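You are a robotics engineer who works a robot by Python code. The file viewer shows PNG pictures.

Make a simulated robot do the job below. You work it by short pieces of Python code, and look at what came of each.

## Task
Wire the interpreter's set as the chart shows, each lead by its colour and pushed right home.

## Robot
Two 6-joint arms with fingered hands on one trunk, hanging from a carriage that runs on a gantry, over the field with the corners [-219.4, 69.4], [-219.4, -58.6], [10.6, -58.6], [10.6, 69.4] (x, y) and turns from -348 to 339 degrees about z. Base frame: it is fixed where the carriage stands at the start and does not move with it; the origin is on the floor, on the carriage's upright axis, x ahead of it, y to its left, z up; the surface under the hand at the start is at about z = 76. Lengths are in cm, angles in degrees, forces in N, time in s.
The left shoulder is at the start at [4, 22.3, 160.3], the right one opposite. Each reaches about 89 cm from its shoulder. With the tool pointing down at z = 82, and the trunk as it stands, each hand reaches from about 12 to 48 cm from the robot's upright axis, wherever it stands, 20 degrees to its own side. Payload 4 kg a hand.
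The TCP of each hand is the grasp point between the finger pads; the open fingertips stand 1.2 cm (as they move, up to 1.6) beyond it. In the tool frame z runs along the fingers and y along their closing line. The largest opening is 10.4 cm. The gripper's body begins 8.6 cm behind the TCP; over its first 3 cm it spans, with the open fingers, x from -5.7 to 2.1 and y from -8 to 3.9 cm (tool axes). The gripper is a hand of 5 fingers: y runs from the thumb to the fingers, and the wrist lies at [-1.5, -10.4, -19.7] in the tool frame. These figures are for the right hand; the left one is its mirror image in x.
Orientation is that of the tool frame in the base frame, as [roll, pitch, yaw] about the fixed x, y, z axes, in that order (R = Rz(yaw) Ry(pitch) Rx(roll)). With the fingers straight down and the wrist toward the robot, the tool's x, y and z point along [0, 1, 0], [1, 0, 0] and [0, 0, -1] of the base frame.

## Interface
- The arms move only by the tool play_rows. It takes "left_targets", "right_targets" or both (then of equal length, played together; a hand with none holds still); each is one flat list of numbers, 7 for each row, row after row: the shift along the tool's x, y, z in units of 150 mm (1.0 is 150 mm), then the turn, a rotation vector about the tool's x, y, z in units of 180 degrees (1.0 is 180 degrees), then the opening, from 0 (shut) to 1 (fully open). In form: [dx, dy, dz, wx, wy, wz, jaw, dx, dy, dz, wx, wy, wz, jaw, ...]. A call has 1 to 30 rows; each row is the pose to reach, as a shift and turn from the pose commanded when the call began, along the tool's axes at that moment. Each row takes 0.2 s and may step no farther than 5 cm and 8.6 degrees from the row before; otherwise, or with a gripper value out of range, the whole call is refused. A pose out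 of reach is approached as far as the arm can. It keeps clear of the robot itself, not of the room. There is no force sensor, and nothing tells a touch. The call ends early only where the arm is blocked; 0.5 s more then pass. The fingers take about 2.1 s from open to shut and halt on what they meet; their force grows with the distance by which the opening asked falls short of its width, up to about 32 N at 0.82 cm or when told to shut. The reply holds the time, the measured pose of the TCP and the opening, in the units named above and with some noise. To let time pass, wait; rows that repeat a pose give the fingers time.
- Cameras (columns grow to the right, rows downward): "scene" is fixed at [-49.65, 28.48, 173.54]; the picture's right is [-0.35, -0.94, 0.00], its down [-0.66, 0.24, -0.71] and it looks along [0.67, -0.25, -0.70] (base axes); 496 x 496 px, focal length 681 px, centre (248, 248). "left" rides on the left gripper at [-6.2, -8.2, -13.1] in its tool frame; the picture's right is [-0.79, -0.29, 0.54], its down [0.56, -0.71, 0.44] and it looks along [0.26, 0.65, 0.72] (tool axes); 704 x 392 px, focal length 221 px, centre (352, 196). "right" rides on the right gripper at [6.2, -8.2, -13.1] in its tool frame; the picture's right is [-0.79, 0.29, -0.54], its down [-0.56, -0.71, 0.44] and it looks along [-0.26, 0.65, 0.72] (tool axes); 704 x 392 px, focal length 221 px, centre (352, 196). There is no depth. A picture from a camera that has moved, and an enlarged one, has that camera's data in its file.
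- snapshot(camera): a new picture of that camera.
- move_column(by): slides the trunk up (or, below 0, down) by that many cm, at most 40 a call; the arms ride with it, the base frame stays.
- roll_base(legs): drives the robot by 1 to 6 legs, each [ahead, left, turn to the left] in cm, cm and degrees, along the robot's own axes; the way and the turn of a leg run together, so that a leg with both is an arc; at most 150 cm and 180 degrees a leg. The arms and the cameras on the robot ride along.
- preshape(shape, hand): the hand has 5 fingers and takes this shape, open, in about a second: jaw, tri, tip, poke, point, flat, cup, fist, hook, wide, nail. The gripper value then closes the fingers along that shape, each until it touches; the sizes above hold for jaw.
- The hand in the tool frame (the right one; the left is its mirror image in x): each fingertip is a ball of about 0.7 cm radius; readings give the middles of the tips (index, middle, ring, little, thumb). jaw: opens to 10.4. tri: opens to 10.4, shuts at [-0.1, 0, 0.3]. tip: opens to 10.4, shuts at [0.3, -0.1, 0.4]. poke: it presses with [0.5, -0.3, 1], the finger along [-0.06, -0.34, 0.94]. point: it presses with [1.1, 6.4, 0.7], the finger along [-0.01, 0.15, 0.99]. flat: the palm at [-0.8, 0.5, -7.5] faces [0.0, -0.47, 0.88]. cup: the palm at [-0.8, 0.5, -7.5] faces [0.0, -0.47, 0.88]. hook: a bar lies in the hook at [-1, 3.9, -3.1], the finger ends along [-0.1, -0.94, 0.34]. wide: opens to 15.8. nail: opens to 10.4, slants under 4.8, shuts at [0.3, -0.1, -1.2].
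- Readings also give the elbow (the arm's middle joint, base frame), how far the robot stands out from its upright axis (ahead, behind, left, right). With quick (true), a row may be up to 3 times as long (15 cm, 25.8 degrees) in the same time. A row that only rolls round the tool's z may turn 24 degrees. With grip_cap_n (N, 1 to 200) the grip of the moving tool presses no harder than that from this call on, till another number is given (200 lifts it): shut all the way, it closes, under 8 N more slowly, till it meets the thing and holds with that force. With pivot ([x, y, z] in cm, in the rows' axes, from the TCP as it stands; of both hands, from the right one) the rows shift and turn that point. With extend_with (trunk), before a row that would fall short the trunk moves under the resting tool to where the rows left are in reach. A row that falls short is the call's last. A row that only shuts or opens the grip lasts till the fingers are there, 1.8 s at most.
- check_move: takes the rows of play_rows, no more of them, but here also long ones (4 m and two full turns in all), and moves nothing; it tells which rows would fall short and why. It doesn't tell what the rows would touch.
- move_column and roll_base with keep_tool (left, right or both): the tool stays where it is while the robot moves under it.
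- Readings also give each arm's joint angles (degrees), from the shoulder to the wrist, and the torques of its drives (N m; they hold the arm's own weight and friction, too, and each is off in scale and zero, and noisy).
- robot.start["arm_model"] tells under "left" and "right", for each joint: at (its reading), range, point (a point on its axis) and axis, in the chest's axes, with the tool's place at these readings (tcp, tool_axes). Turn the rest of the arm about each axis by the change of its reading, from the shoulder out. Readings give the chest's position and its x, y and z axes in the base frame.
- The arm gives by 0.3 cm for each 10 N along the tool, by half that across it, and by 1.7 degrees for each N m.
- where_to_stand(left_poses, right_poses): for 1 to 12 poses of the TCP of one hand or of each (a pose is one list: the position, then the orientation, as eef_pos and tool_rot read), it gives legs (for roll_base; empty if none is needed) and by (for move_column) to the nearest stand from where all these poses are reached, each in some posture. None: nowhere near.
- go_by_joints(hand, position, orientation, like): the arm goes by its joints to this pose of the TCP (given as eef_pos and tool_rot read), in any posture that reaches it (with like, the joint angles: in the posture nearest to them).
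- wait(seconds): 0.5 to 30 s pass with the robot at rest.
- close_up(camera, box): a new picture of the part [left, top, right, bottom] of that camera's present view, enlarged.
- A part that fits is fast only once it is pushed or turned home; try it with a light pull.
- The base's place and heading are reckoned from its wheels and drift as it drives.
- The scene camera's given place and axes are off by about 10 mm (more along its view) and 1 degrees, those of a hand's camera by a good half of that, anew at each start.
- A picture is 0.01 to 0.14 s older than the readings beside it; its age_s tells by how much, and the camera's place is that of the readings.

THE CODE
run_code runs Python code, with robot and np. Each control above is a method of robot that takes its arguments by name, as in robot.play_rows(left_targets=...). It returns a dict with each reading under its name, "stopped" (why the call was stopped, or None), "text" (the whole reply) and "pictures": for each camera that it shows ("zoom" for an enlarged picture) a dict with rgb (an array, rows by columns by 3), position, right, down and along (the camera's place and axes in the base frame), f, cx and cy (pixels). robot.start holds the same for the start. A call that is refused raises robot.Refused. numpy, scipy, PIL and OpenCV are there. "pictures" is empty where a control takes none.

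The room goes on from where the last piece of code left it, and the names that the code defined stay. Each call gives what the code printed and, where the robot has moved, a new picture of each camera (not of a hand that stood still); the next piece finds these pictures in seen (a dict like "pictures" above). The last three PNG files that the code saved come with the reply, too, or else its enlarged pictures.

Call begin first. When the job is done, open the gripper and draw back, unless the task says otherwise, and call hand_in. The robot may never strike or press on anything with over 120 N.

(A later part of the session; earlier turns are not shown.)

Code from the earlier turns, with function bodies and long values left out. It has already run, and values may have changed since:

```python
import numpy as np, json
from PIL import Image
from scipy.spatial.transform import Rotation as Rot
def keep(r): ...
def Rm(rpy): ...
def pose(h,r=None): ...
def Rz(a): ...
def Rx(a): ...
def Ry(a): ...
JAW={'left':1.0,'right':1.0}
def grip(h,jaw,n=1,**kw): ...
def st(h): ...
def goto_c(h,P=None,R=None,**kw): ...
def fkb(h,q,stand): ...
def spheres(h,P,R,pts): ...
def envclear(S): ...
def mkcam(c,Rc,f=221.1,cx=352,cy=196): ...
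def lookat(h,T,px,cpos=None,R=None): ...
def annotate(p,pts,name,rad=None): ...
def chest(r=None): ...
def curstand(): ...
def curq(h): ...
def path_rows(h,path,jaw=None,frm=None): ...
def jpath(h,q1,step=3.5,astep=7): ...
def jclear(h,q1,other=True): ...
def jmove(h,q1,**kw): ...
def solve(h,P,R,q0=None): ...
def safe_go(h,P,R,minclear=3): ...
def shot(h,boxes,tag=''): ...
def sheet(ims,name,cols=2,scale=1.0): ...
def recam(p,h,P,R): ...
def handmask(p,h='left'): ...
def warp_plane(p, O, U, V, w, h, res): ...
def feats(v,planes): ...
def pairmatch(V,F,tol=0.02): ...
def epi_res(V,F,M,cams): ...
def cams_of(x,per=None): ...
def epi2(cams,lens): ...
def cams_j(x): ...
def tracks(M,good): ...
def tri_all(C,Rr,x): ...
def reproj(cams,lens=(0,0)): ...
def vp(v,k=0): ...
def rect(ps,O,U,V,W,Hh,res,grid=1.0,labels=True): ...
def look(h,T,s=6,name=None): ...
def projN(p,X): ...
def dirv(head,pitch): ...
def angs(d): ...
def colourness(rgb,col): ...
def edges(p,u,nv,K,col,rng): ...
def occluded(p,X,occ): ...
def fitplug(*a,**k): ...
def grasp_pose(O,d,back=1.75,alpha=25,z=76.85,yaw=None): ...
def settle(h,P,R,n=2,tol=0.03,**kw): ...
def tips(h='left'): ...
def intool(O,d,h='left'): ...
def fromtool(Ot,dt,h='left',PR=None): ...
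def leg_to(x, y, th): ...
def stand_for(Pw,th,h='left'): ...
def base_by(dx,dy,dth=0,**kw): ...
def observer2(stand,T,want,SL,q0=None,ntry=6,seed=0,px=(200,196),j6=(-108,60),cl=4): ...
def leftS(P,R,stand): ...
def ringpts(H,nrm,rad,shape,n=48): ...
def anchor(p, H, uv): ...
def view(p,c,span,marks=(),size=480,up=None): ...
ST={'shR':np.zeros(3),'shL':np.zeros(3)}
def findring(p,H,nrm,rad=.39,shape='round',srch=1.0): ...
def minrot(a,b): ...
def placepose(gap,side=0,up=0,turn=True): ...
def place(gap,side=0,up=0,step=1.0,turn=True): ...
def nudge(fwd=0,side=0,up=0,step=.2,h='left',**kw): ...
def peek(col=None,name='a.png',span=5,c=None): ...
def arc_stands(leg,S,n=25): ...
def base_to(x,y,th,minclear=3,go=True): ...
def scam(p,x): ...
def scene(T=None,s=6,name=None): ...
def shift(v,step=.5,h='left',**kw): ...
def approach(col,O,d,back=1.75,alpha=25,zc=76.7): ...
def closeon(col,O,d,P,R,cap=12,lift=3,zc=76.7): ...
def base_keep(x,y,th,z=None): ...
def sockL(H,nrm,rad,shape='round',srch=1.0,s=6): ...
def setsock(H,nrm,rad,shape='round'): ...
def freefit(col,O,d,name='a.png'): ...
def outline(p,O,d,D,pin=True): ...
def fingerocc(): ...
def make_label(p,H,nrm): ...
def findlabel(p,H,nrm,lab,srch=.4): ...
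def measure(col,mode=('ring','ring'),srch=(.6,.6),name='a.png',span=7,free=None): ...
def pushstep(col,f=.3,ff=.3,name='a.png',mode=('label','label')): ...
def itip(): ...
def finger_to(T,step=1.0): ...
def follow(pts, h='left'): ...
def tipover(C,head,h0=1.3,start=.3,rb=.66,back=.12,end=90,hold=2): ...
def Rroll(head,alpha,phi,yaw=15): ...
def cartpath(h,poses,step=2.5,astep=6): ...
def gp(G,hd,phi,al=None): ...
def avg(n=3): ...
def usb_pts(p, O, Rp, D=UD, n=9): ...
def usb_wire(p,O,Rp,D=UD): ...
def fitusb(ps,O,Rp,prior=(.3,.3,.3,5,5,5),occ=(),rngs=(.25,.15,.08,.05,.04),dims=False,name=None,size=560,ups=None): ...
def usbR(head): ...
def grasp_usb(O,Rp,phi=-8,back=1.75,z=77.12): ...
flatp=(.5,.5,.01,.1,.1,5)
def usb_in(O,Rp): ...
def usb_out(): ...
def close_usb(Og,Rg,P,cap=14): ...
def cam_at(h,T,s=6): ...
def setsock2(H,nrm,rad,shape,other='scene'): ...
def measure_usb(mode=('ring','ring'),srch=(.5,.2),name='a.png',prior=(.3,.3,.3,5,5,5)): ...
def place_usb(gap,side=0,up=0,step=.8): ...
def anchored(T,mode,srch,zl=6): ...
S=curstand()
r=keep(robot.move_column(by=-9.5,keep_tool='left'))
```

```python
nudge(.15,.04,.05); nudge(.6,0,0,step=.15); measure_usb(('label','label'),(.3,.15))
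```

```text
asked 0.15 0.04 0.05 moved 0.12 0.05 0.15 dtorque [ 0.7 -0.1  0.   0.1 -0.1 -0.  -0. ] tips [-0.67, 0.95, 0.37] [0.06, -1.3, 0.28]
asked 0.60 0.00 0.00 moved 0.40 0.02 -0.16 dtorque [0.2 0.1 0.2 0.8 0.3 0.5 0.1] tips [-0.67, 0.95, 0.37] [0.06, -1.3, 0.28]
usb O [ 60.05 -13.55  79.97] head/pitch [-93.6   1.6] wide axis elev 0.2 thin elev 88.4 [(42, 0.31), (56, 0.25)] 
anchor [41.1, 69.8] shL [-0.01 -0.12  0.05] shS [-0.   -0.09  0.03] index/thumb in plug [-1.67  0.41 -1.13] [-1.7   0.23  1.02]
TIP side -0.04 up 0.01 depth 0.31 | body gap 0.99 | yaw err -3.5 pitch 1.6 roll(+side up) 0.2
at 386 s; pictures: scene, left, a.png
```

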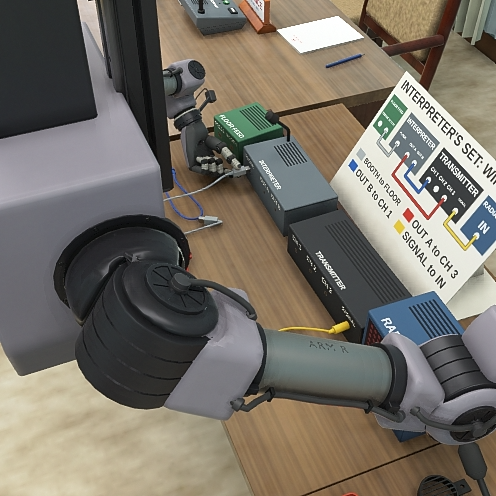

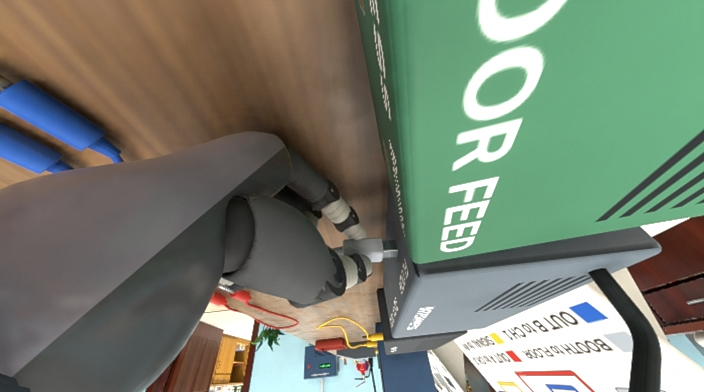

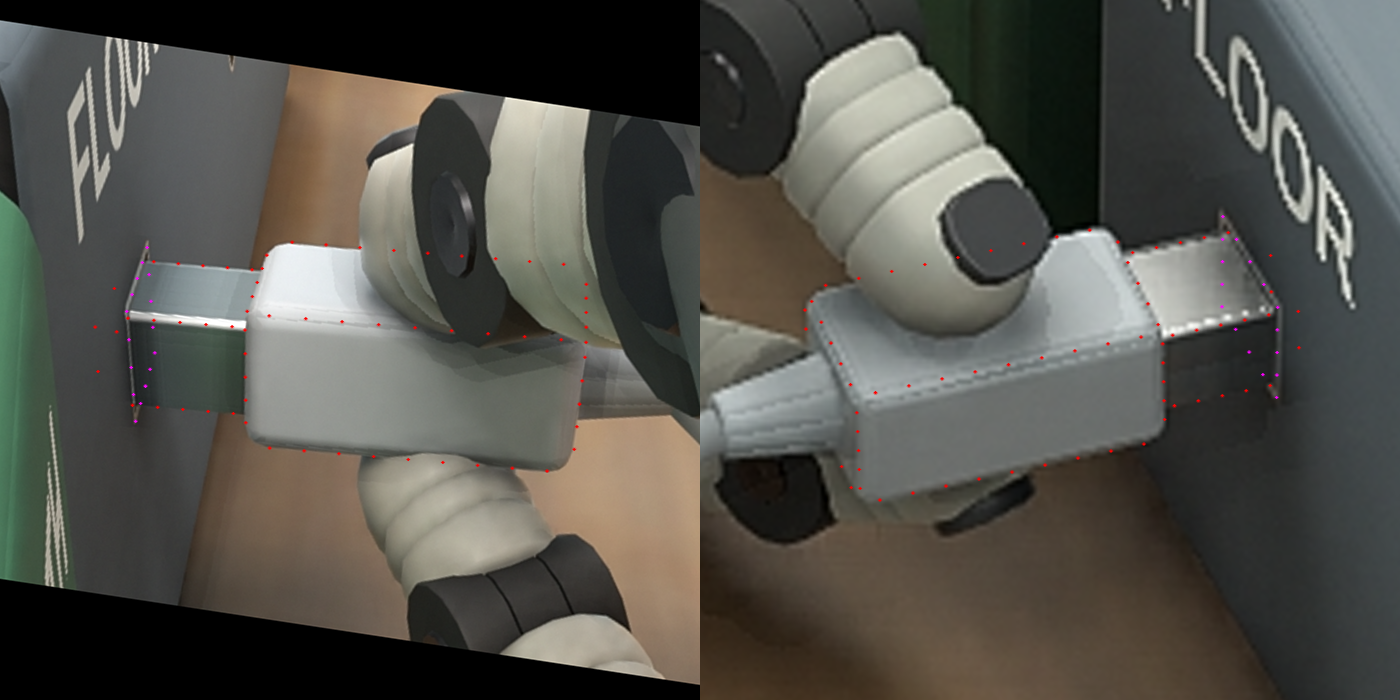

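```python
def push_usb(f=.25,name='a.png',gain=.8,mode=('label','label')):
    lever=(ST['H']-ST['O'])@ST['n']+1.7
    yaw=np.radians((angs(ST['d'])[0]-angs(ST['n'])[0]+180)%360-180);pit=np.radians(angs(ST['d'])[1])
    nudge(f,float(np.clip(yaw*lever*gain,-.14,.14)),float(np.clip(pit*lever*gain,-.12,.12)),step=.13); measure_usb(mode,(.25,.1),name=name)
push_usb(.15,'b.png'); push_usb(.3)
```

```text
asked 0.15 -0.13 0.06 moved 0.01 -0.06 0.19 dtorque [ 1.2 -0.3  0.   0.   0.1 -0.   0.1] tips [-0.67, 0.95, 0.37] [-0.06, -1.21, 0.33]
usb O [ 60.03 -13.58  79.98] head/pitch [-91.    0.6] wide axis elev 0.5 thin elev 89.2 [(39, 0.44), (57, 0.29)] 
anchor [46.6, 57.5] shL [ 0.03 -0.11 -0.04] shS [-0.01 -0.09  0.03] index/thumb in plug [-1.62  0.48 -1.08] [-1.76  0.3   1.12]
TIP side -0.01 up -0.01 depth 0.35 | body gap 0.95 | yaw err -0.8 pitch 0.6 roll(+side up) 0.5
asked 0.30 -0.03 0.02 moved 0.19 0.01 -0.07 dtorque [ 0.9 -0.6 -0.2  1.   0.3  0.6  0.1] tips [-0.67, 0.95, 0.37] [0.01, -1.15, 0.29]
usb O [ 60.02 -13.65  79.98] head/pitch [-91.    1.4] wide axis elev 0.8 thin elev 88.4 [(37, 0.3), (56, 0.29)] 
anchor [51.2, 69.6] shL [-0.01 -0.03  0.02] shS [-0.   -0.09  0.04] index/thumb in plug [-1.59  0.43 -1.08] [-1.69  0.27  1.12]
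TIP side -0.02 up 0.01 depth 0.41 | body gap 0.89 | yaw err -0.9 pitch 1.4 roll(+side up) 0.8
at 389 s; pictures: scene, b.png, a.png
```

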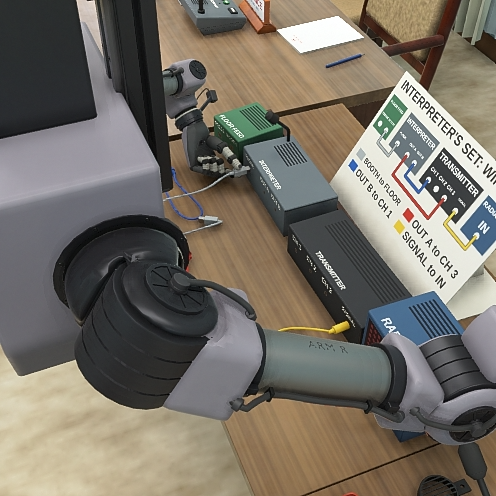

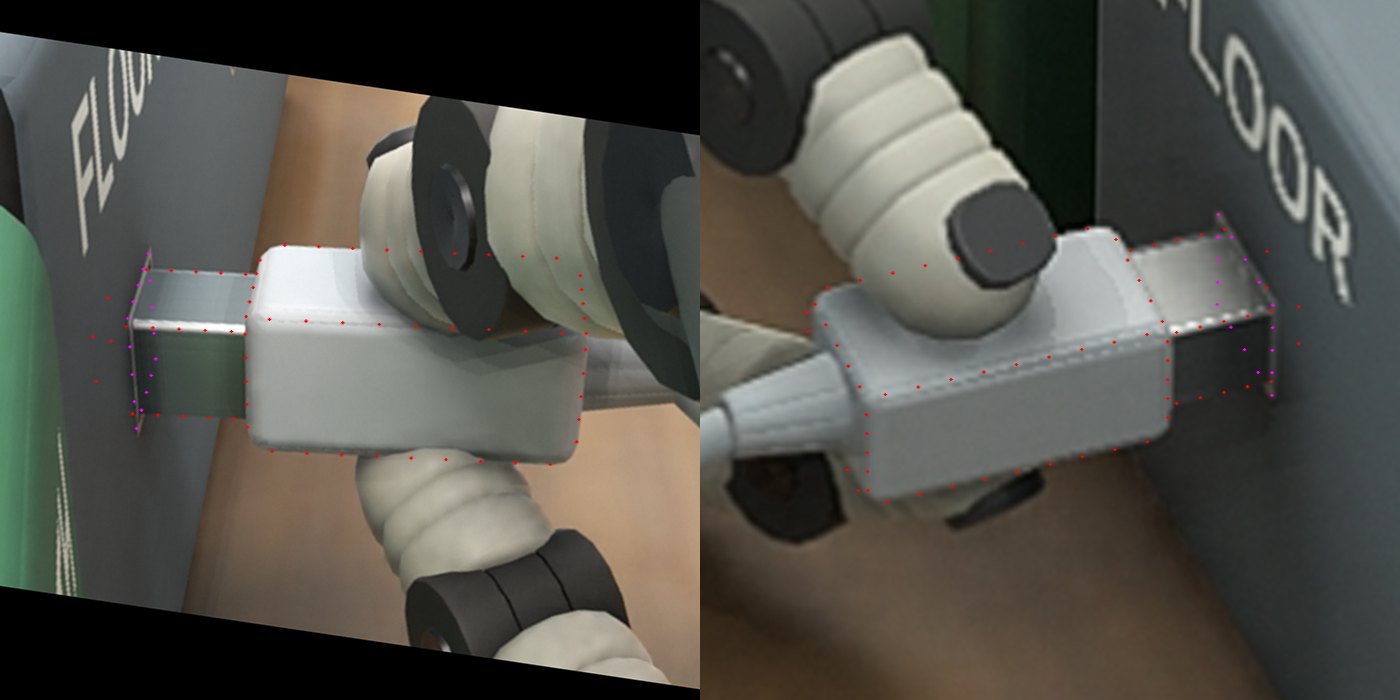

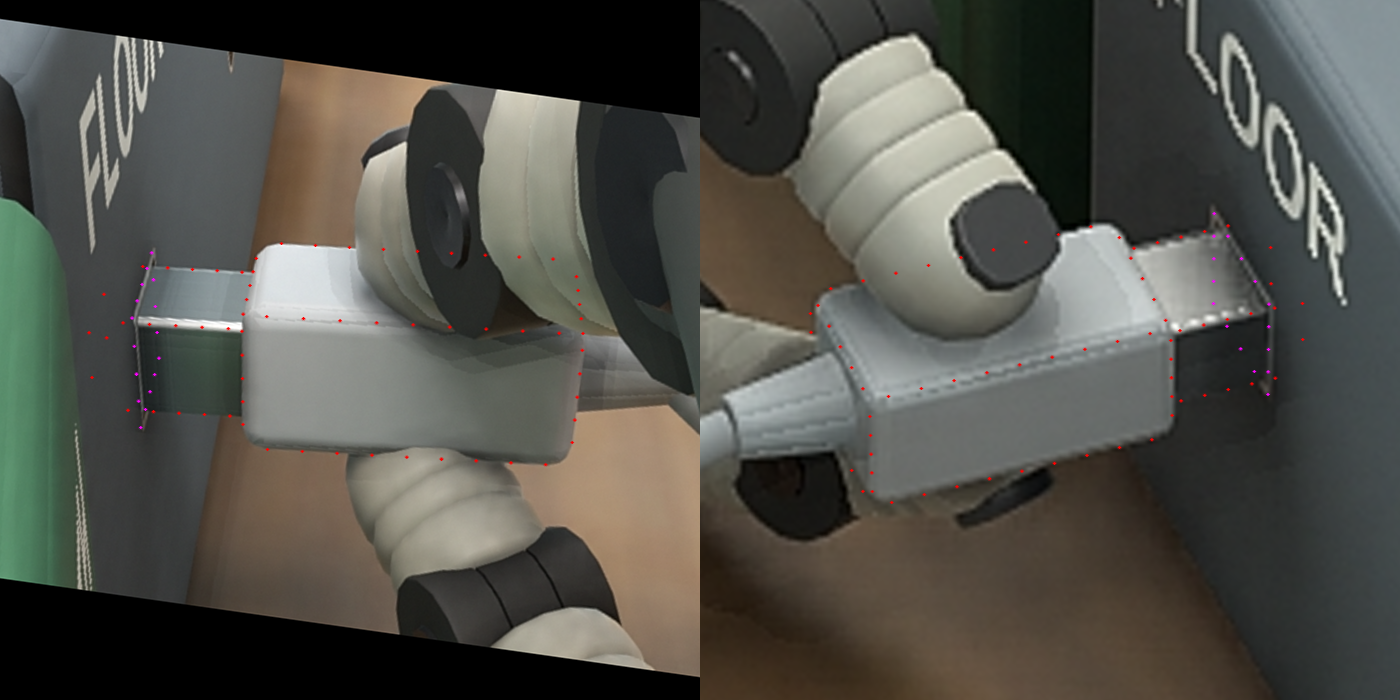

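```python
grip('left',0,1,grip_cap_n=20)
for k in range(3):
    push_usb(.3,'a.png' if k==2 else 'b.png')
    if ST['e'][0]>1.22 or abs(angs(ST['d'])[1])>4 or abs(angs(ST['d'])[0]+90)>5: break
```

```text
asked 0.30 -0.03 0.05 moved 0.25 0.00 -0.01 dtorque [0.4 0.5 0.2 0.5 0.2 0.2 0. ] tips [-0.67, 0.95, 0.37] [0.08, -1.12, 0.28]
usb O [ 60.01 -13.9   79.98] head/pitch [-91.8   1.4] wide axis elev 0.3 thin elev 88.6 [(36, 0.32), (53, 0.31)] 
anchor [52.4, 69.6] shL [-0.03 -0.01  0.05] shS [-0.   -0.09  0.03] index/thumb in plug [-1.57  0.43 -1.07] [-1.74  0.22  1.11]
TIP side -0.04 up 0.01 depth 0.66 | body gap 0.64 | yaw err -1.6 pitch 1.4 roll(+side up) 0.3
asked 0.30 -0.05 0.05 moved 0.18 -0.09 0.04 dtorque [ 2.  -0.7  0.8  0.9  0.4  0.4  0. ] tips [-0.67, 0.95, 0.37] [0.08, -1.12, 0.28]
usb O [ 60.01 -14.02  79.97] head/pitch [-91.4   1.6] wide axis elev 0.3 thin elev 88.4 [(35, 0.39), (51, 0.26)] 
anchor [42.2, 68.4] shL [ 0.01  0.03 -0.03] shS [-0.01 -0.09  0.03] index/thumb in plug [-1.54  0.38 -1.09] [-1.71  0.18  1.1 ]
TIP side -0.04 up 0.00 depth 0.78 | body gap 0.52 | yaw err -1.3 pitch 1.6 roll(+side up) 0.3
asked 0.30 -0.04 0.05 moved 0.06 0.17 -0.09 dtorque [ 1.9 -0.8  0.2 -0.1  0.1  0.3  0.1] tips [-0.67, 0.95, 0.37] [0.08, -1.12, 0.28]
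usb O [ 60.   -14.12  80.  ] head/pitch [-92.5   1.1] wide axis elev -0.1 thin elev 88.9 [(31, 0.19), (51, 0.25)] 
anchor [37.2, 56.8] shL [-0.07 -0.04  0.15] shS [-0.01 -0.09  0.03] index/thumb in plug [-1.53  0.47 -1.05] [-1.7   0.24  1.14]
TIP side -0.07 up 0.03 depth 0.89 | body gap 0.41 | yaw err -2.3 pitch 1.1 roll(+side up) -0.1
at 394 s; pictures: scene, left, b.png, a.png
```

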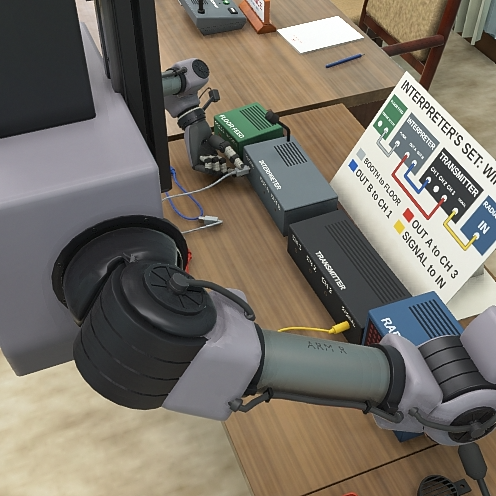

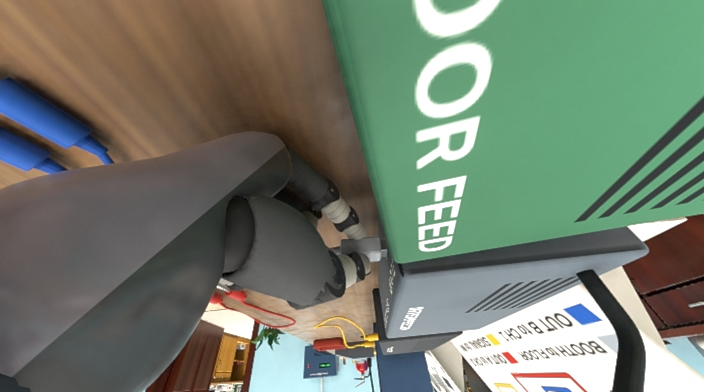

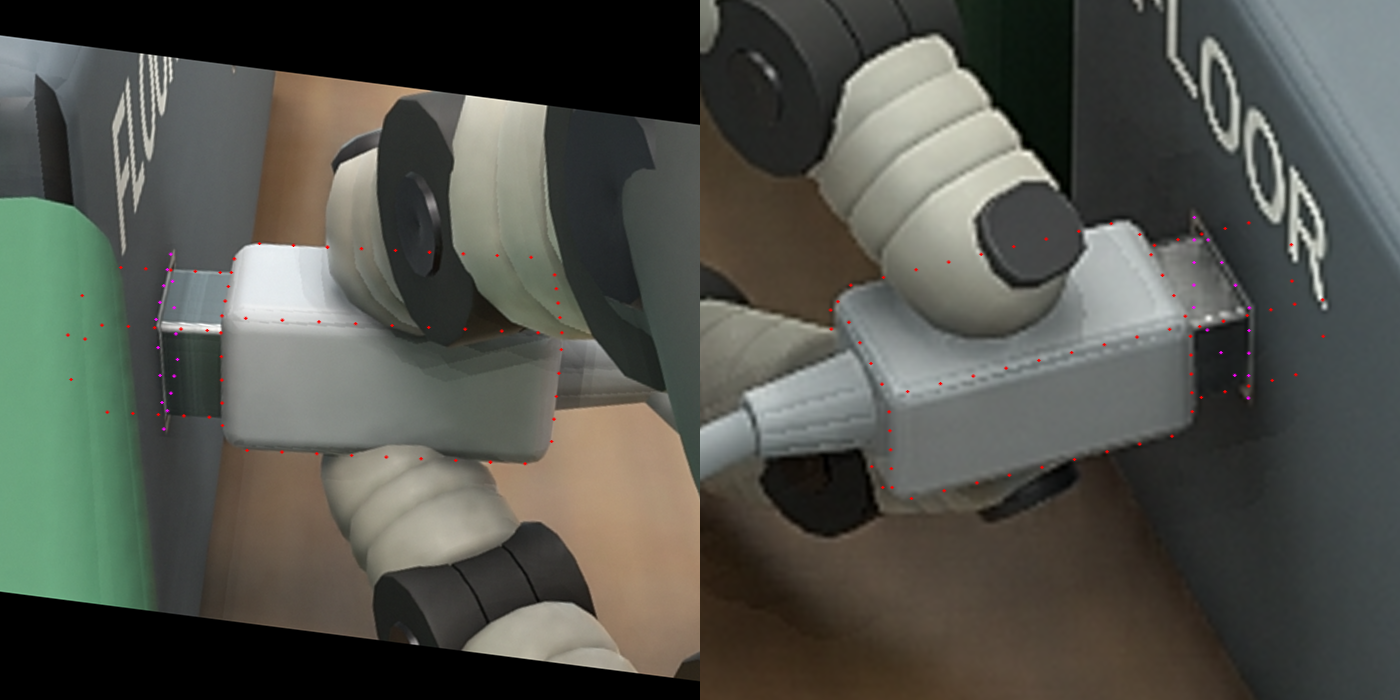

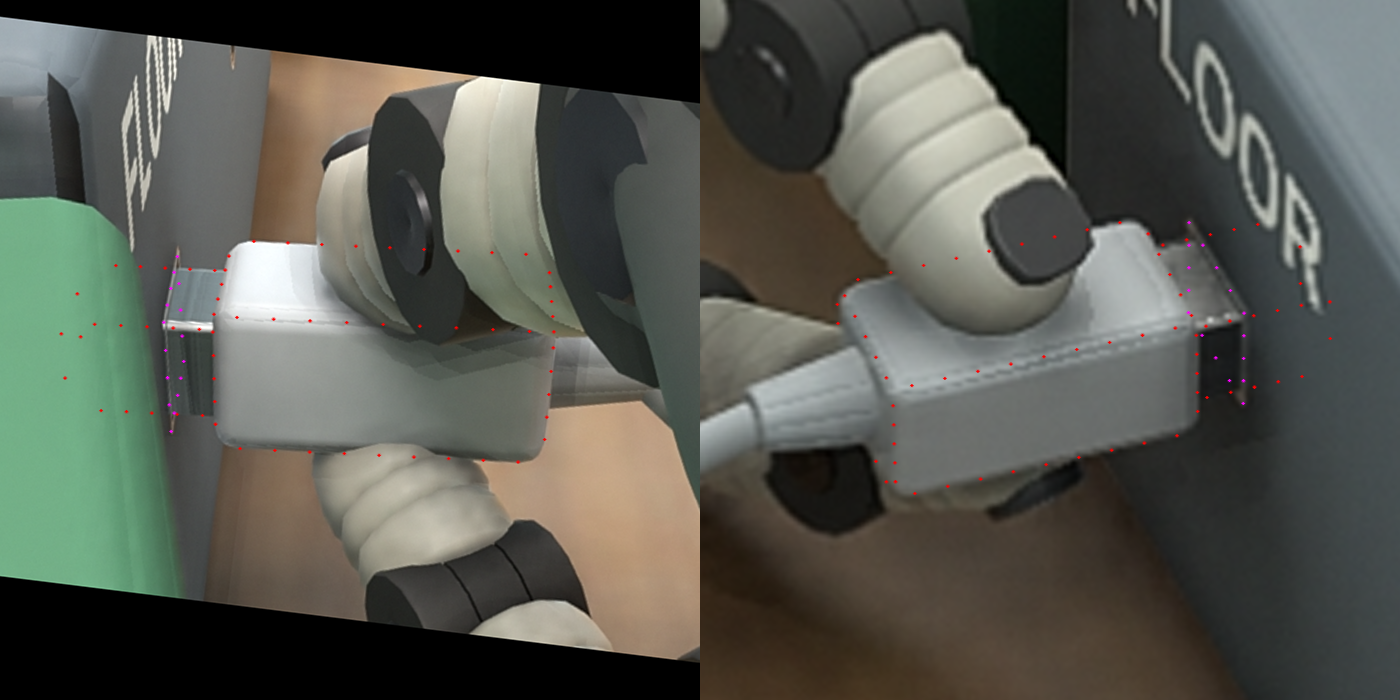

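```python
for k in range(2):
    push_usb(.3,'a.png' if k==1 else 'b.png')
    if ST['e'][0]>1.22 or abs(angs(ST['d'])[1])>4 or abs(angs(ST['d'])[0]+90)>5: break
```

```text
asked 0.30 -0.07 0.03 moved 0.41 -0.11 0.13 dtorque [-0.5 -0.6  0.2 -0.  -0.3 -0.4 -0.1] tips [-0.67, 0.95, 0.37] [0.08, -1.12, 0.28]
usb O [ 60.03 -14.53  80.  ] head/pitch [-90.4  -0. ] wide axis elev 0.5 thin elev 89.5 [(22, 0.38), (49, 0.33)] 
anchor [23.7, 64.4] shL [-0.02  0.01  0.04] shS [-0.   -0.08  0.03] index/thumb in plug [-1.54  0.41 -1.07] [-1.76  0.22  1.12]
TIP side 0.02 up 0.00 depth 1.29 | body gap 0.01 | yaw err -0.3 pitch -0.0 roll(+side up) 0.5
at 395 s; pictures: scene, left, b.png
```

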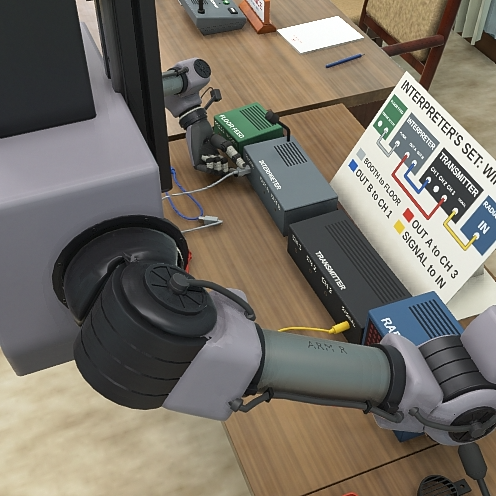

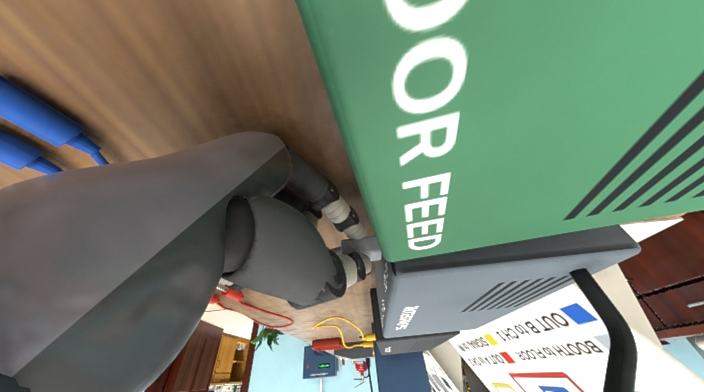

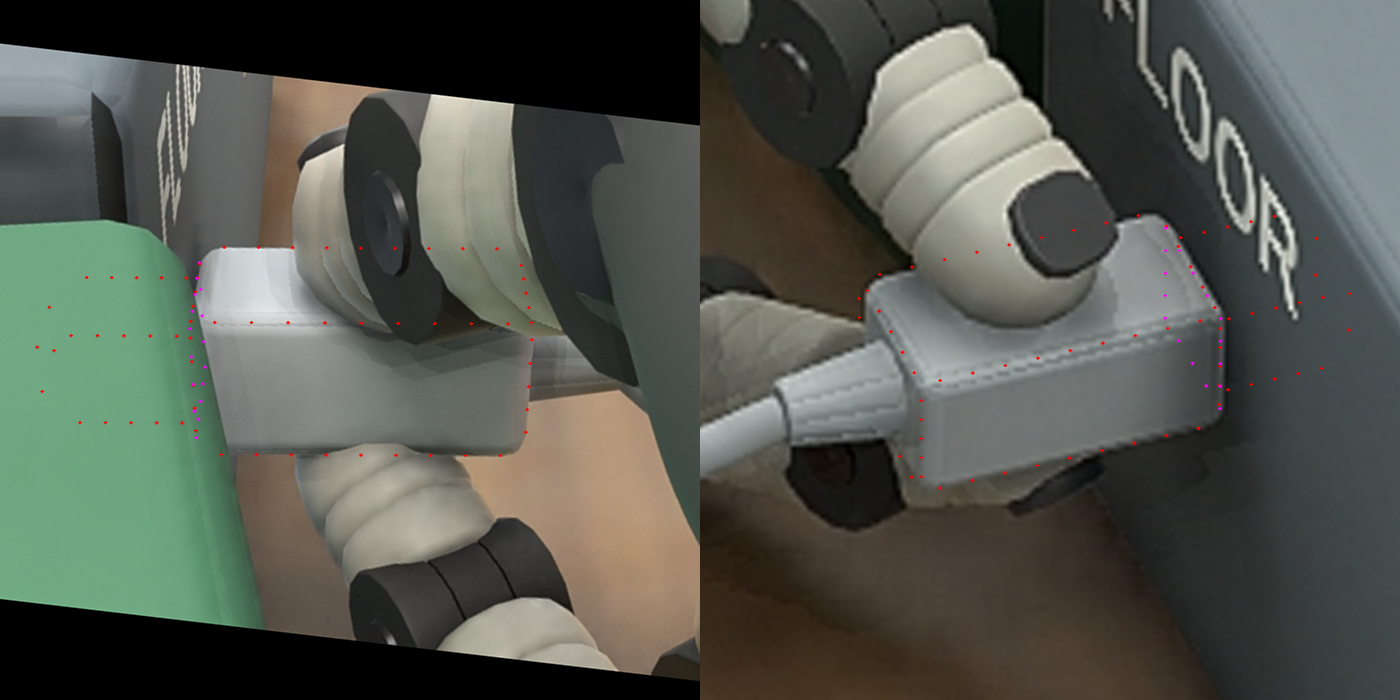

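```python
def peek2(span=6):
    c=ST['H']-1.3*ST['n'];return [view(cam_at(h,c)[0],c,span,size=450,up=[0,0,1]) for h in ST['cams']]
nudge(.2); a=peek2(); nudge(-.95,.3,-.25,step=.25); nudge(-.3); b=peek2(); nudge(.25)
grip('left',.2,2); st('left'); nudge(-.3,1.2,.1,step=.3); nudge(-1.2,1.3,.5,step=.4); c=peek2(); sheet(a+b+c,'a.png',cols=2)
nudge(-2,1,4,step=1)
```

```text
asked 0.20 0.00 0.00 moved 0.02 0.00 0.00 dtorque [ 1.9 -0.2 -0.5  0.5  0.2  0.3 -0. ] tips [-0.67, 0.95, 0.37] [0.08, -1.12, 0.28]
asked -0.95 0.30 -0.25 moved -0.09 -0.12 -0.05 dtorque [-6.7  1.8  0.  -2.4 -1.5 -1.3 -0.1] tips [-0.57, 0.8, 0.46] [-0.07, -1.18, 0.36]
asked -0.30 0.00 0.00 moved -0.19 0.01 0.01 dtorque [-2.6  0.6  0.4 -0.6 -0.8 -0.9  0. ] tips [-0.57, 0.8, 0.46] [-0.25, -1.23, 0.24]
asked 0.25 0.00 0.00 moved 0.21 -0.02 0.01 dtorque [ 1.3 -0.4 -0.2  0.   0.1  0.5 -0.1] tips [-0.57, 0.8, 0.46] [0.03, -1.2, 0.26]
left [60.43, -12.43, 80.0] [-94.4, -11.7, 119.7] gap 2.03 q [11.6, 49.4, 0.0, 51.2, 98.5, -88.9, 88.0] tips [-0.64, 1.53, 0.38] [-0.06, -1.82, 0.21]
asked -0.30 1.20 0.10 moved -0.47 1.33 0.06 dtorque [ 1.1 -0.1 -0.   0.4  0.  -0.3 -0. ] tips [-0.73, 1.69, 0.4] [-0.06, -1.82, 0.21]
asked -1.20 1.30 0.50 moved -1.23 1.28 0.48 dtorque [ 0.2  1.2 -0.1 -0.2  0.4 -0.1  0. ] tips [-0.73, 1.69, 0.4] [-0.06, -1.82, 0.21]
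asked -2.00 1.00 4.00 moved -1.99 1.09 4.03 dtorque [-1.6  1.  -0.1 -1.1  0.  -0.  -0. ] tips [-0.73, 1.69, 0.4] [-0.06, -1.82, 0.21]
at 404 s; pictures: scene, left, a.png
```

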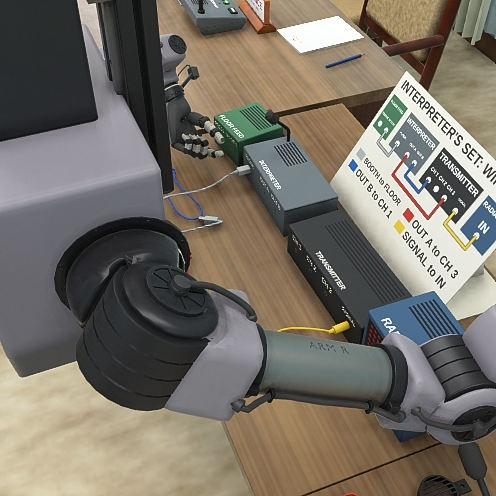

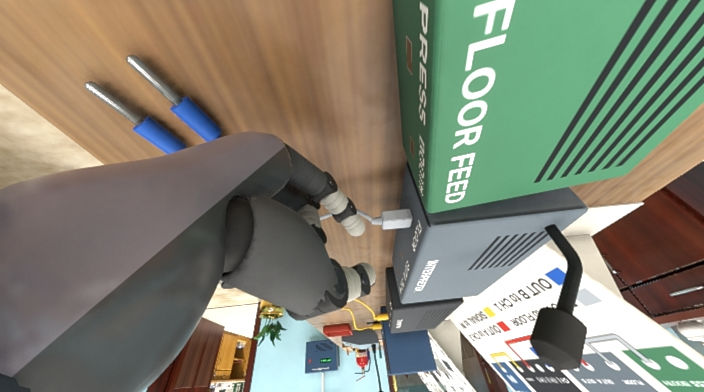

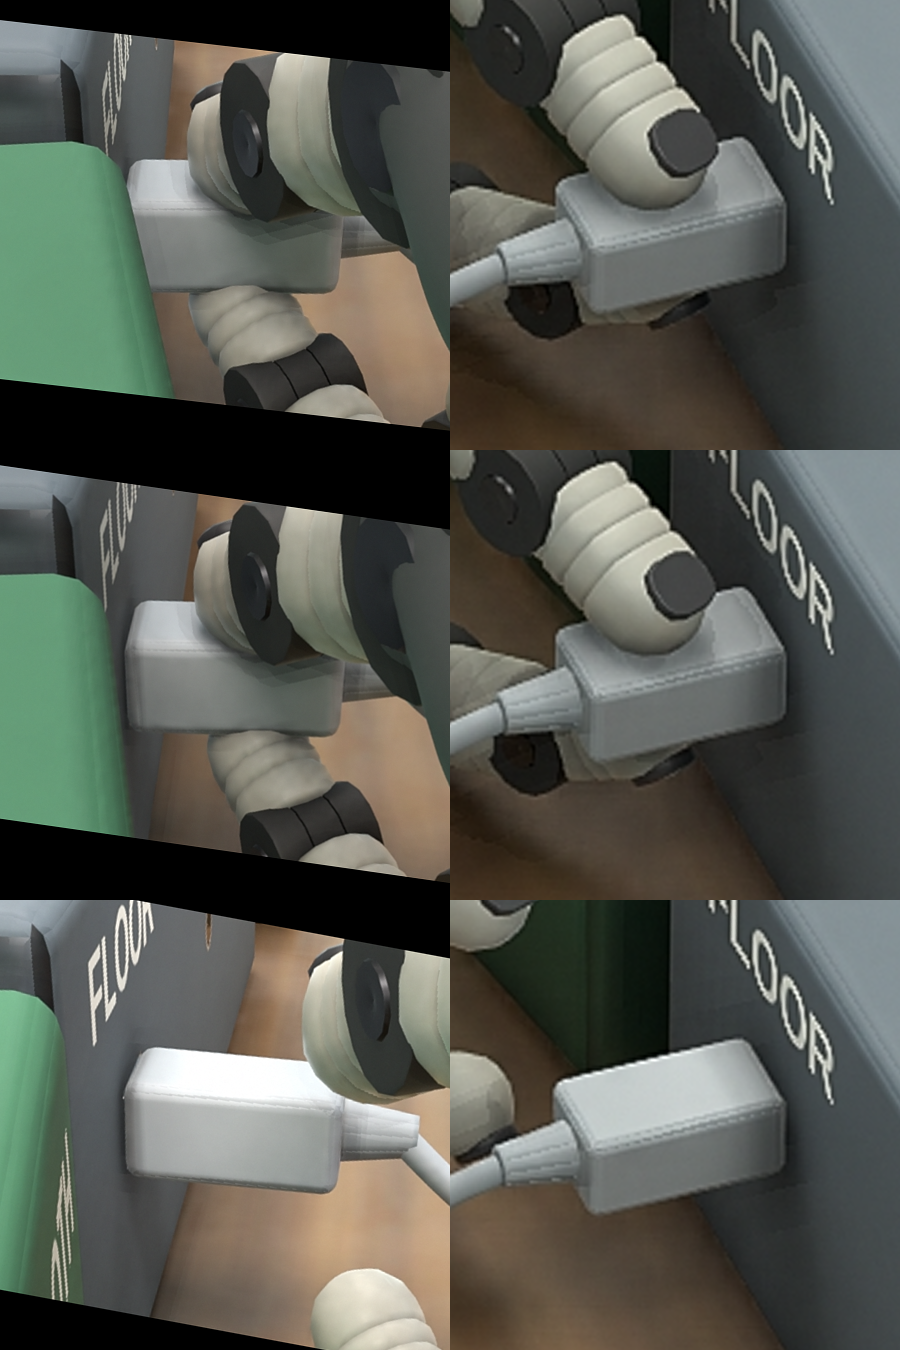

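```python
keep(robot.move_column(by=8))
r=keep(robot.move_column(by=6,keep_tool='left'))
for G_,hd,ph in (([60,-6,91],-90,45),([52,-3,88],-90,0)):
    P,R=gp(G_,hd,ph,25); r=safe_go('left',P,R,minclear=1); st('left')
keep(robot.wait(seconds=.5))
pl=[recam(robot.snapshot(camera='left')['pictures']['left'],'left',*pose('left'))]
a=look('left',[48.5,-2,76.7],4,'b.png')
```

```text
left [60.18, -5.51, 91.11] [-130.2, 6.1, 118.2] gap 2.16 q [-30.7, 65.1, 0.0, 102.1, 67.0, -52.4, 124.7] tips [-0.73, 1.69, 0.4] [-0.06, -1.82, 0.21]
left [52.16, -2.48, 88.07] [-173.2, 24.2, 106.4] gap 2.11 q [-24.2, 10.7, 0.0, 108.7, -27.9, -75.5, 122.5] tips [-0.73, 1.69, 0.4] [-0.06, -1.82, 0.21]
at 413 s; pictures: scene, right, left, b.png
```

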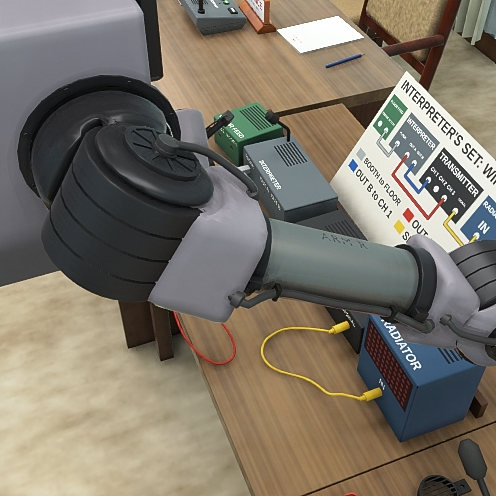

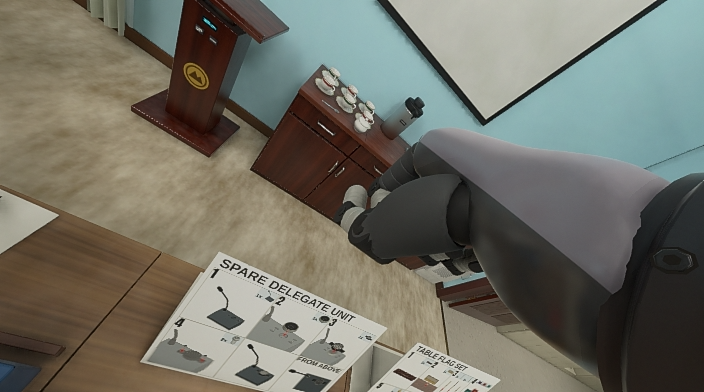

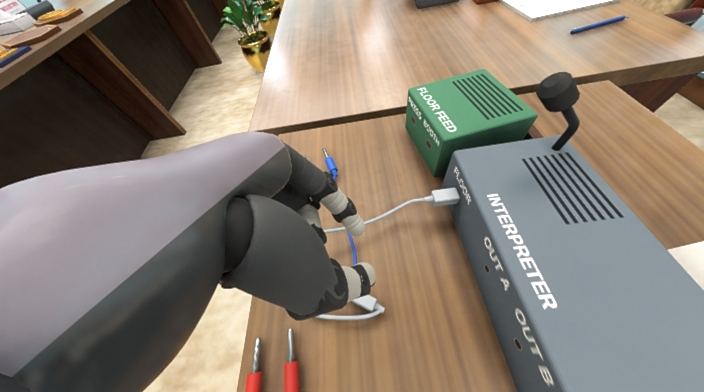

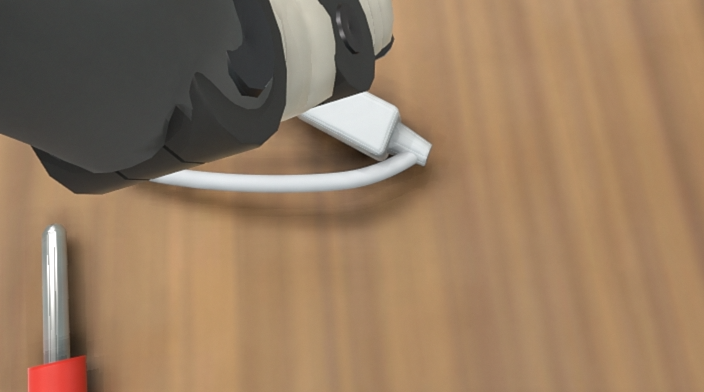

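```python
P,R=gp([52,7,88],-110,0,25); r=safe_go('left',P,R); st('left'); keep(robot.wait(seconds=.5))
pl=[recam(robot.snapshot(camera='left')['pictures']['left'],'left',*pose('left')),look('left',[50,0,76.7],2)]
Image.fromarray(rect(pl,[42,11,76.8],[1,0,0],[0,-1,0],24,24,0.03)).save('a.png')
a=look('left',[49.5,-.5,76.7],5,'b.png')
```

```text
left [52.04, 7.51, 88.11] [-173.2, 24.2, 86.7] gap 2.11 q [-50.2, 23.1, 0.0, 116.9, -26.4, -53.6, 126.2] tips [-0.73, 1.69, 0.4] [-0.06, -1.82, 0.21]
at 416 s; pictures: scene, left, a.png, b.png
```

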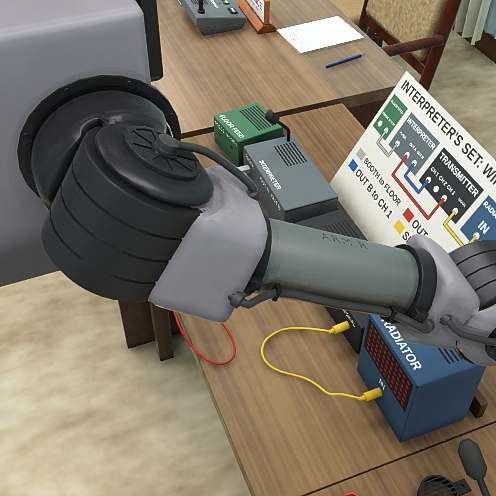

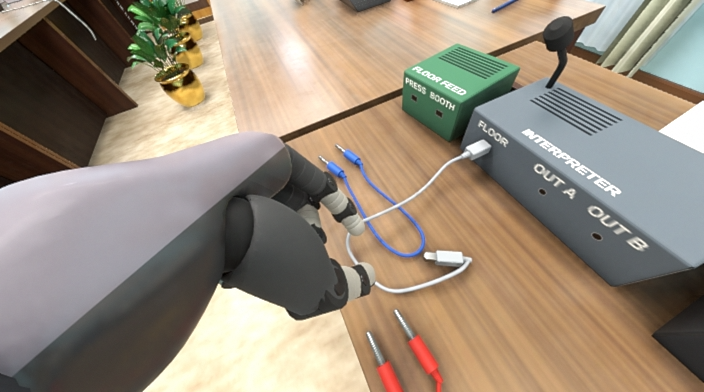

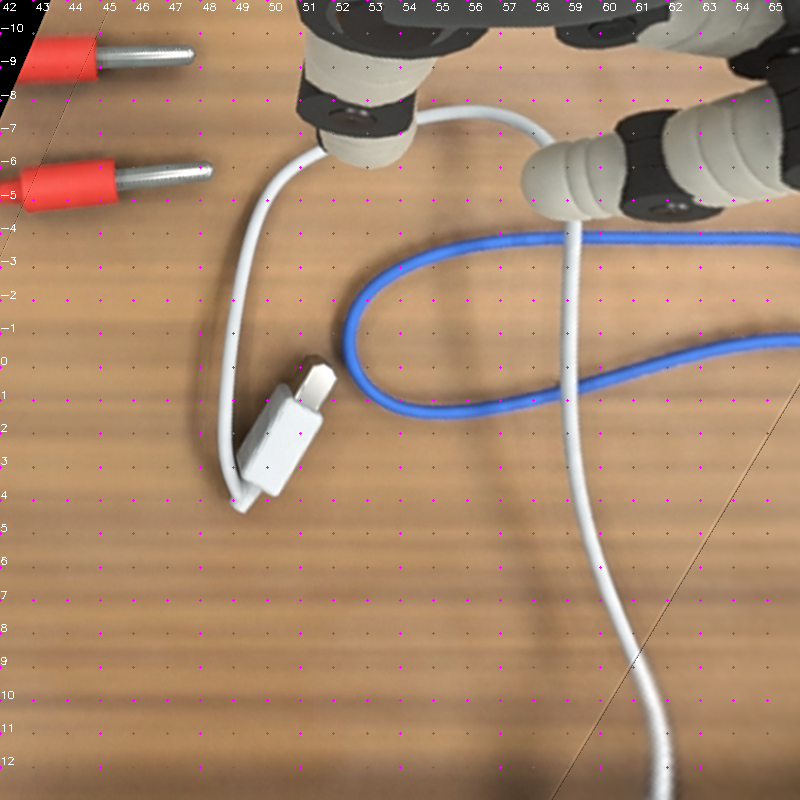

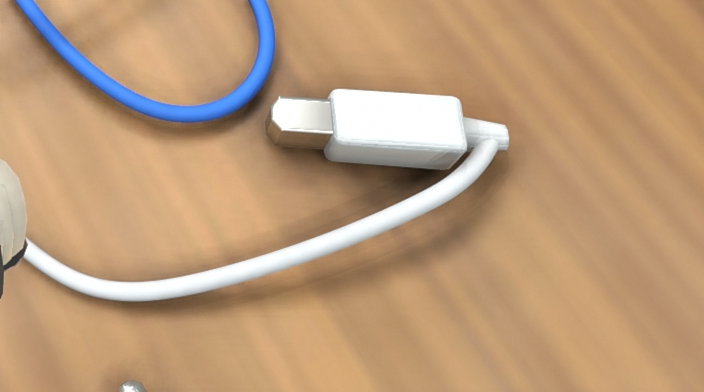

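```python
O2,R2,_=fitusb([a],np.array([51.1,-1.0,76.8]),usbR(58),prior=flatp,rngs=(.5,.3,.15,.08,.05),name='c.png')
P,R=gp([52,0,90],-110,0,25); r=safe_go('left',P,R)
r=keep(robot.preshape(shape='point',hand='left')); JAW['left']=1.0
base_keep(8.8,35.5,-88,136)
TIPP=np.array([-1.05,6.33,0.0]); Rp_=Rz(25)@Rx(-6)@Rm([180,0,0])
r=safe_go('left',np.array([51,-1,84])-Rp_@TIPP,Rp_); st('left'); keep(robot.wait(seconds=.5))
p=scene([51,-2,77],5,'a.png')
O3,R3,_=fitusb([p],O2,R2,prior=flatp,rngs=(.5,.3,.15,.08,.05),name='b.png')
```

```text
usb O [51.06 -0.93 76.8 ] head/pitch [58.9 -0. ] wide axis elev 90.0 thin elev 0.0 [(63, 0.26)] 
stand [  8.8  35.5 -88.  136. ]
left [52.08, 0.71, 90.19] [-173.3, 23.8, 86.1] gap 9.58 q [-22.3, 20.2, 0.0, 120.0, -14.1, -76.8, 102.8] tips [-1.07, 6.32, 0.06] [-1.68, 3.12, -2.69]
left [49.19, 5.22, 83.41] [174.1, 0.1, 25.1] gap 9.58 q [-33.3, 19.7, 0.0, 114.2, -13.0, -45.3, 45.7] tips [-1.07, 6.32, 0.06] [-1.68, 3.12, -2.69]
usb O [51.15 -0.93 76.8 ] head/pitch [59. -0.] wide axis elev 90.0 thin elev 0.0 [(64, 0.23)]
at 427 s; pictures: scene, right, left, c.png, a.png, b.png
```

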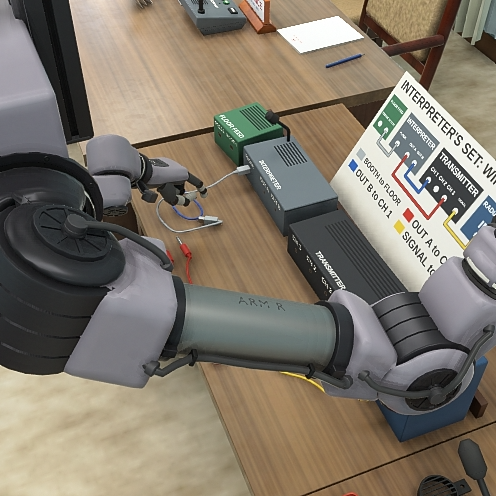

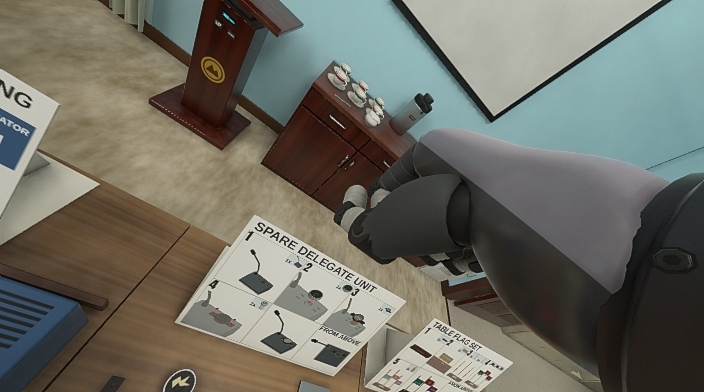

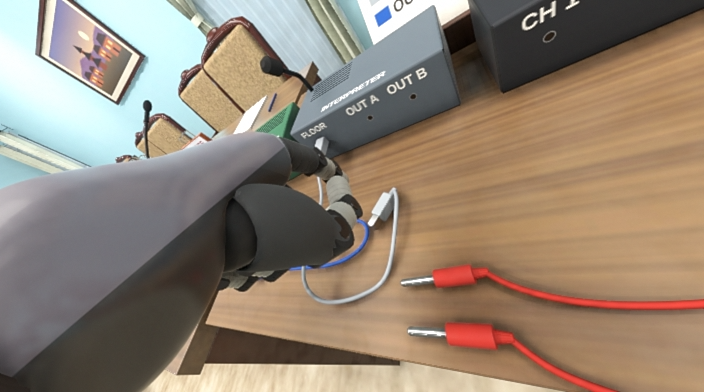

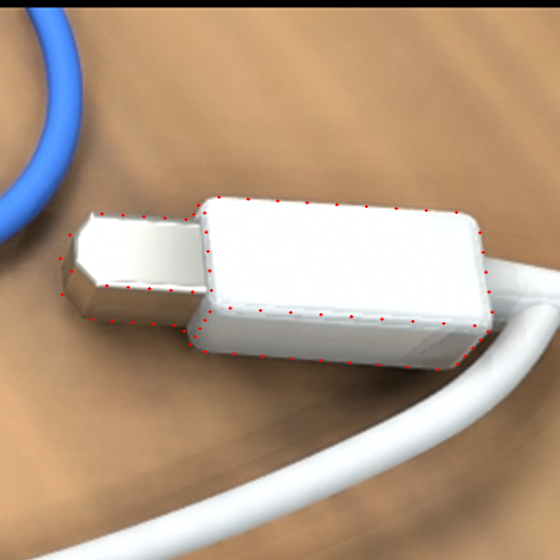

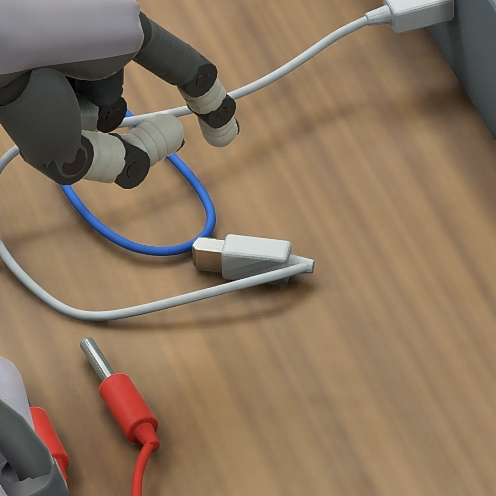

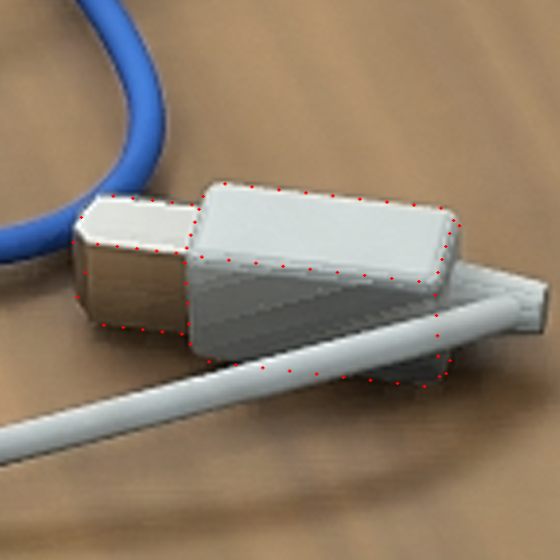

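```python
Q=O2-3.0*R2[:,0];Q[2]=76.95
def fp(th,r=3.4,off=1.08): d=dirv(th,0); return Q+r*d+off*np.array([-d[1],d[0],0])
c0=fp(59,off=1.35); finger_to(c0+[0,0,3],1.2); finger_to(c0,.6); print(itip(),c0)
ims=[scene([51,-3,77],5)['rgb']]
follow([fp(t)-c0 for t in np.arange(59,9,-5.)]); last=fp(14); ims.append(scene([51,-3,77],5)['rgb'])
follow([fp(t)-last for t in np.arange(9,-31,-5.)]); last=fp(-26); ims.append(scene([51,-3,77],5)['rgb'])
sheet(ims,'a.png',cols=3)
```

```text
shift asked [-0.78  1.04 -4.04] moved [-0.76  1.   -4.18]
shift asked [-0.02  0.04 -2.86] moved [-0.03 -0.06 -2.83]
[50.1   0.02 76.98] [50.11  0.11 76.95]
at 433 s; pictures: scene, left, a.png
```

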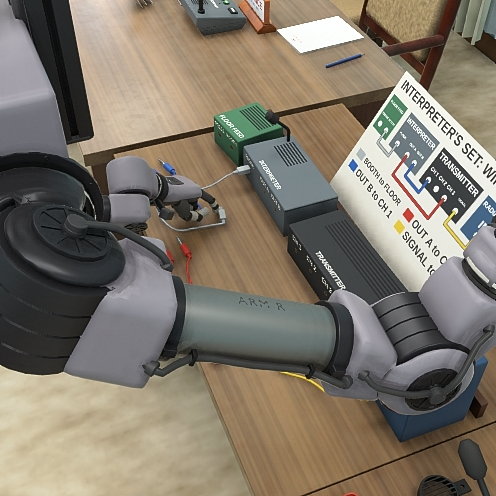

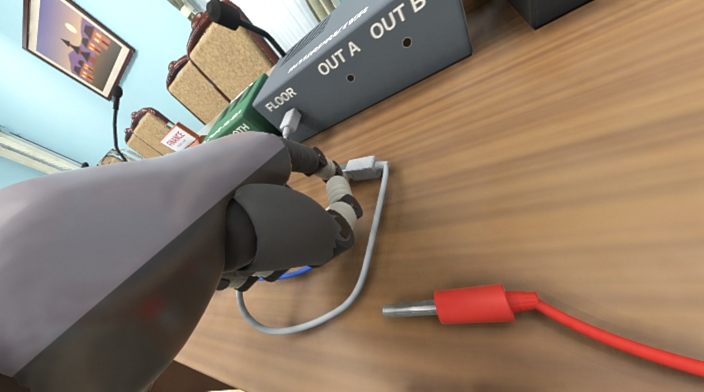

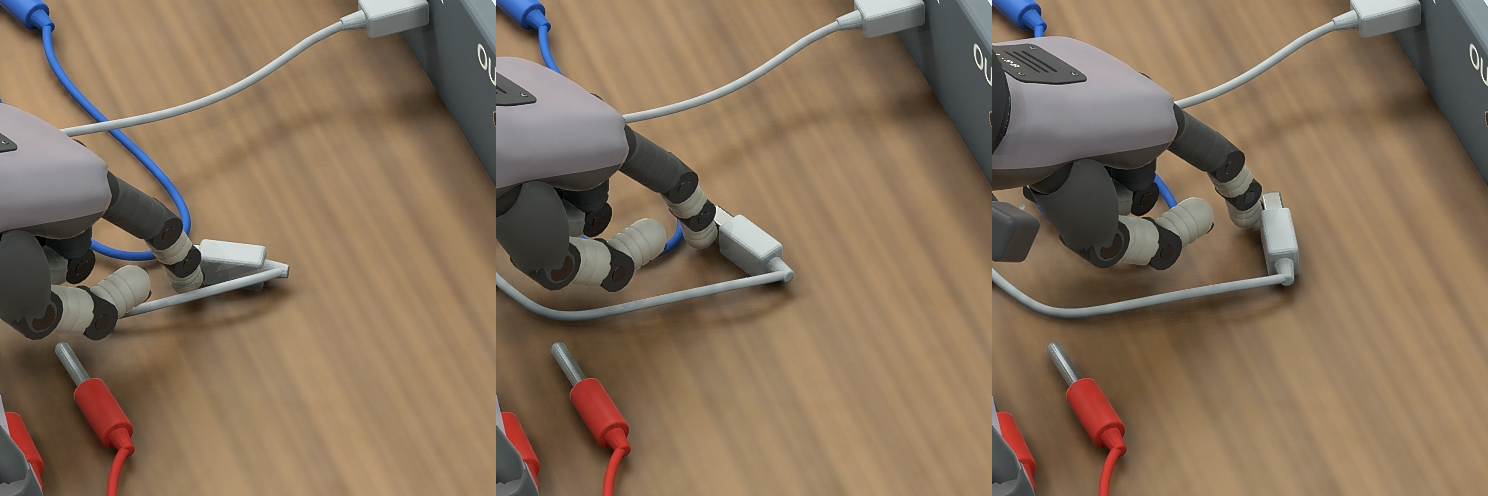

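```python
p=scene([51,-5,77],6); Oa,Ra,_=fitusb([p],np.array([52.6,-5.3,76.8]),usbR(-18),prior=(1,1,.01,.1,.1,15),rngs=(.6,.4,.25,.15,.08,.05),name='b.png')
Q=Oa-3.3*Ra[:,0];Q[2]=76.95;th0=angs(Ra[:,0])[0];c0=itip();print(Q,th0,c0,fp(th0,3.7))
ths=np.arange(th0,-82,-5.); follow([fp(t,3.7)-c0 for t in ths])
a=scene([51,-5,77],5)['rgb']
shift([.35,0,0],.2); shift([0,0,5],.8); finger_to([54,-8,85],1.5); keep(robot.wait(seconds=.5))
sheet([a,scene([51,-5,77],5)['rgb']],'a.png')
```

```text
usb O [52.2  -5.02 76.8 ] head/pitch [-11.5   0. ] wide axis elev 89.9 thin elev -0.1 [(57, 0.27)] 
[48.97 -4.36 76.95] -11.52936157967932 [53.   -4.03 77.02] [52.81 -4.04 76.95]
shift asked [0.35 0.   0.  ] moved [0.51 0.09 0.03]
shift asked [0 0 5] moved [-0.11  0.    5.06]
shift asked [ 3.04 -0.14  2.96] moved [ 2.97 -0.05  2.88]
at 441 s; pictures: scene, left, b.png, a.png
```

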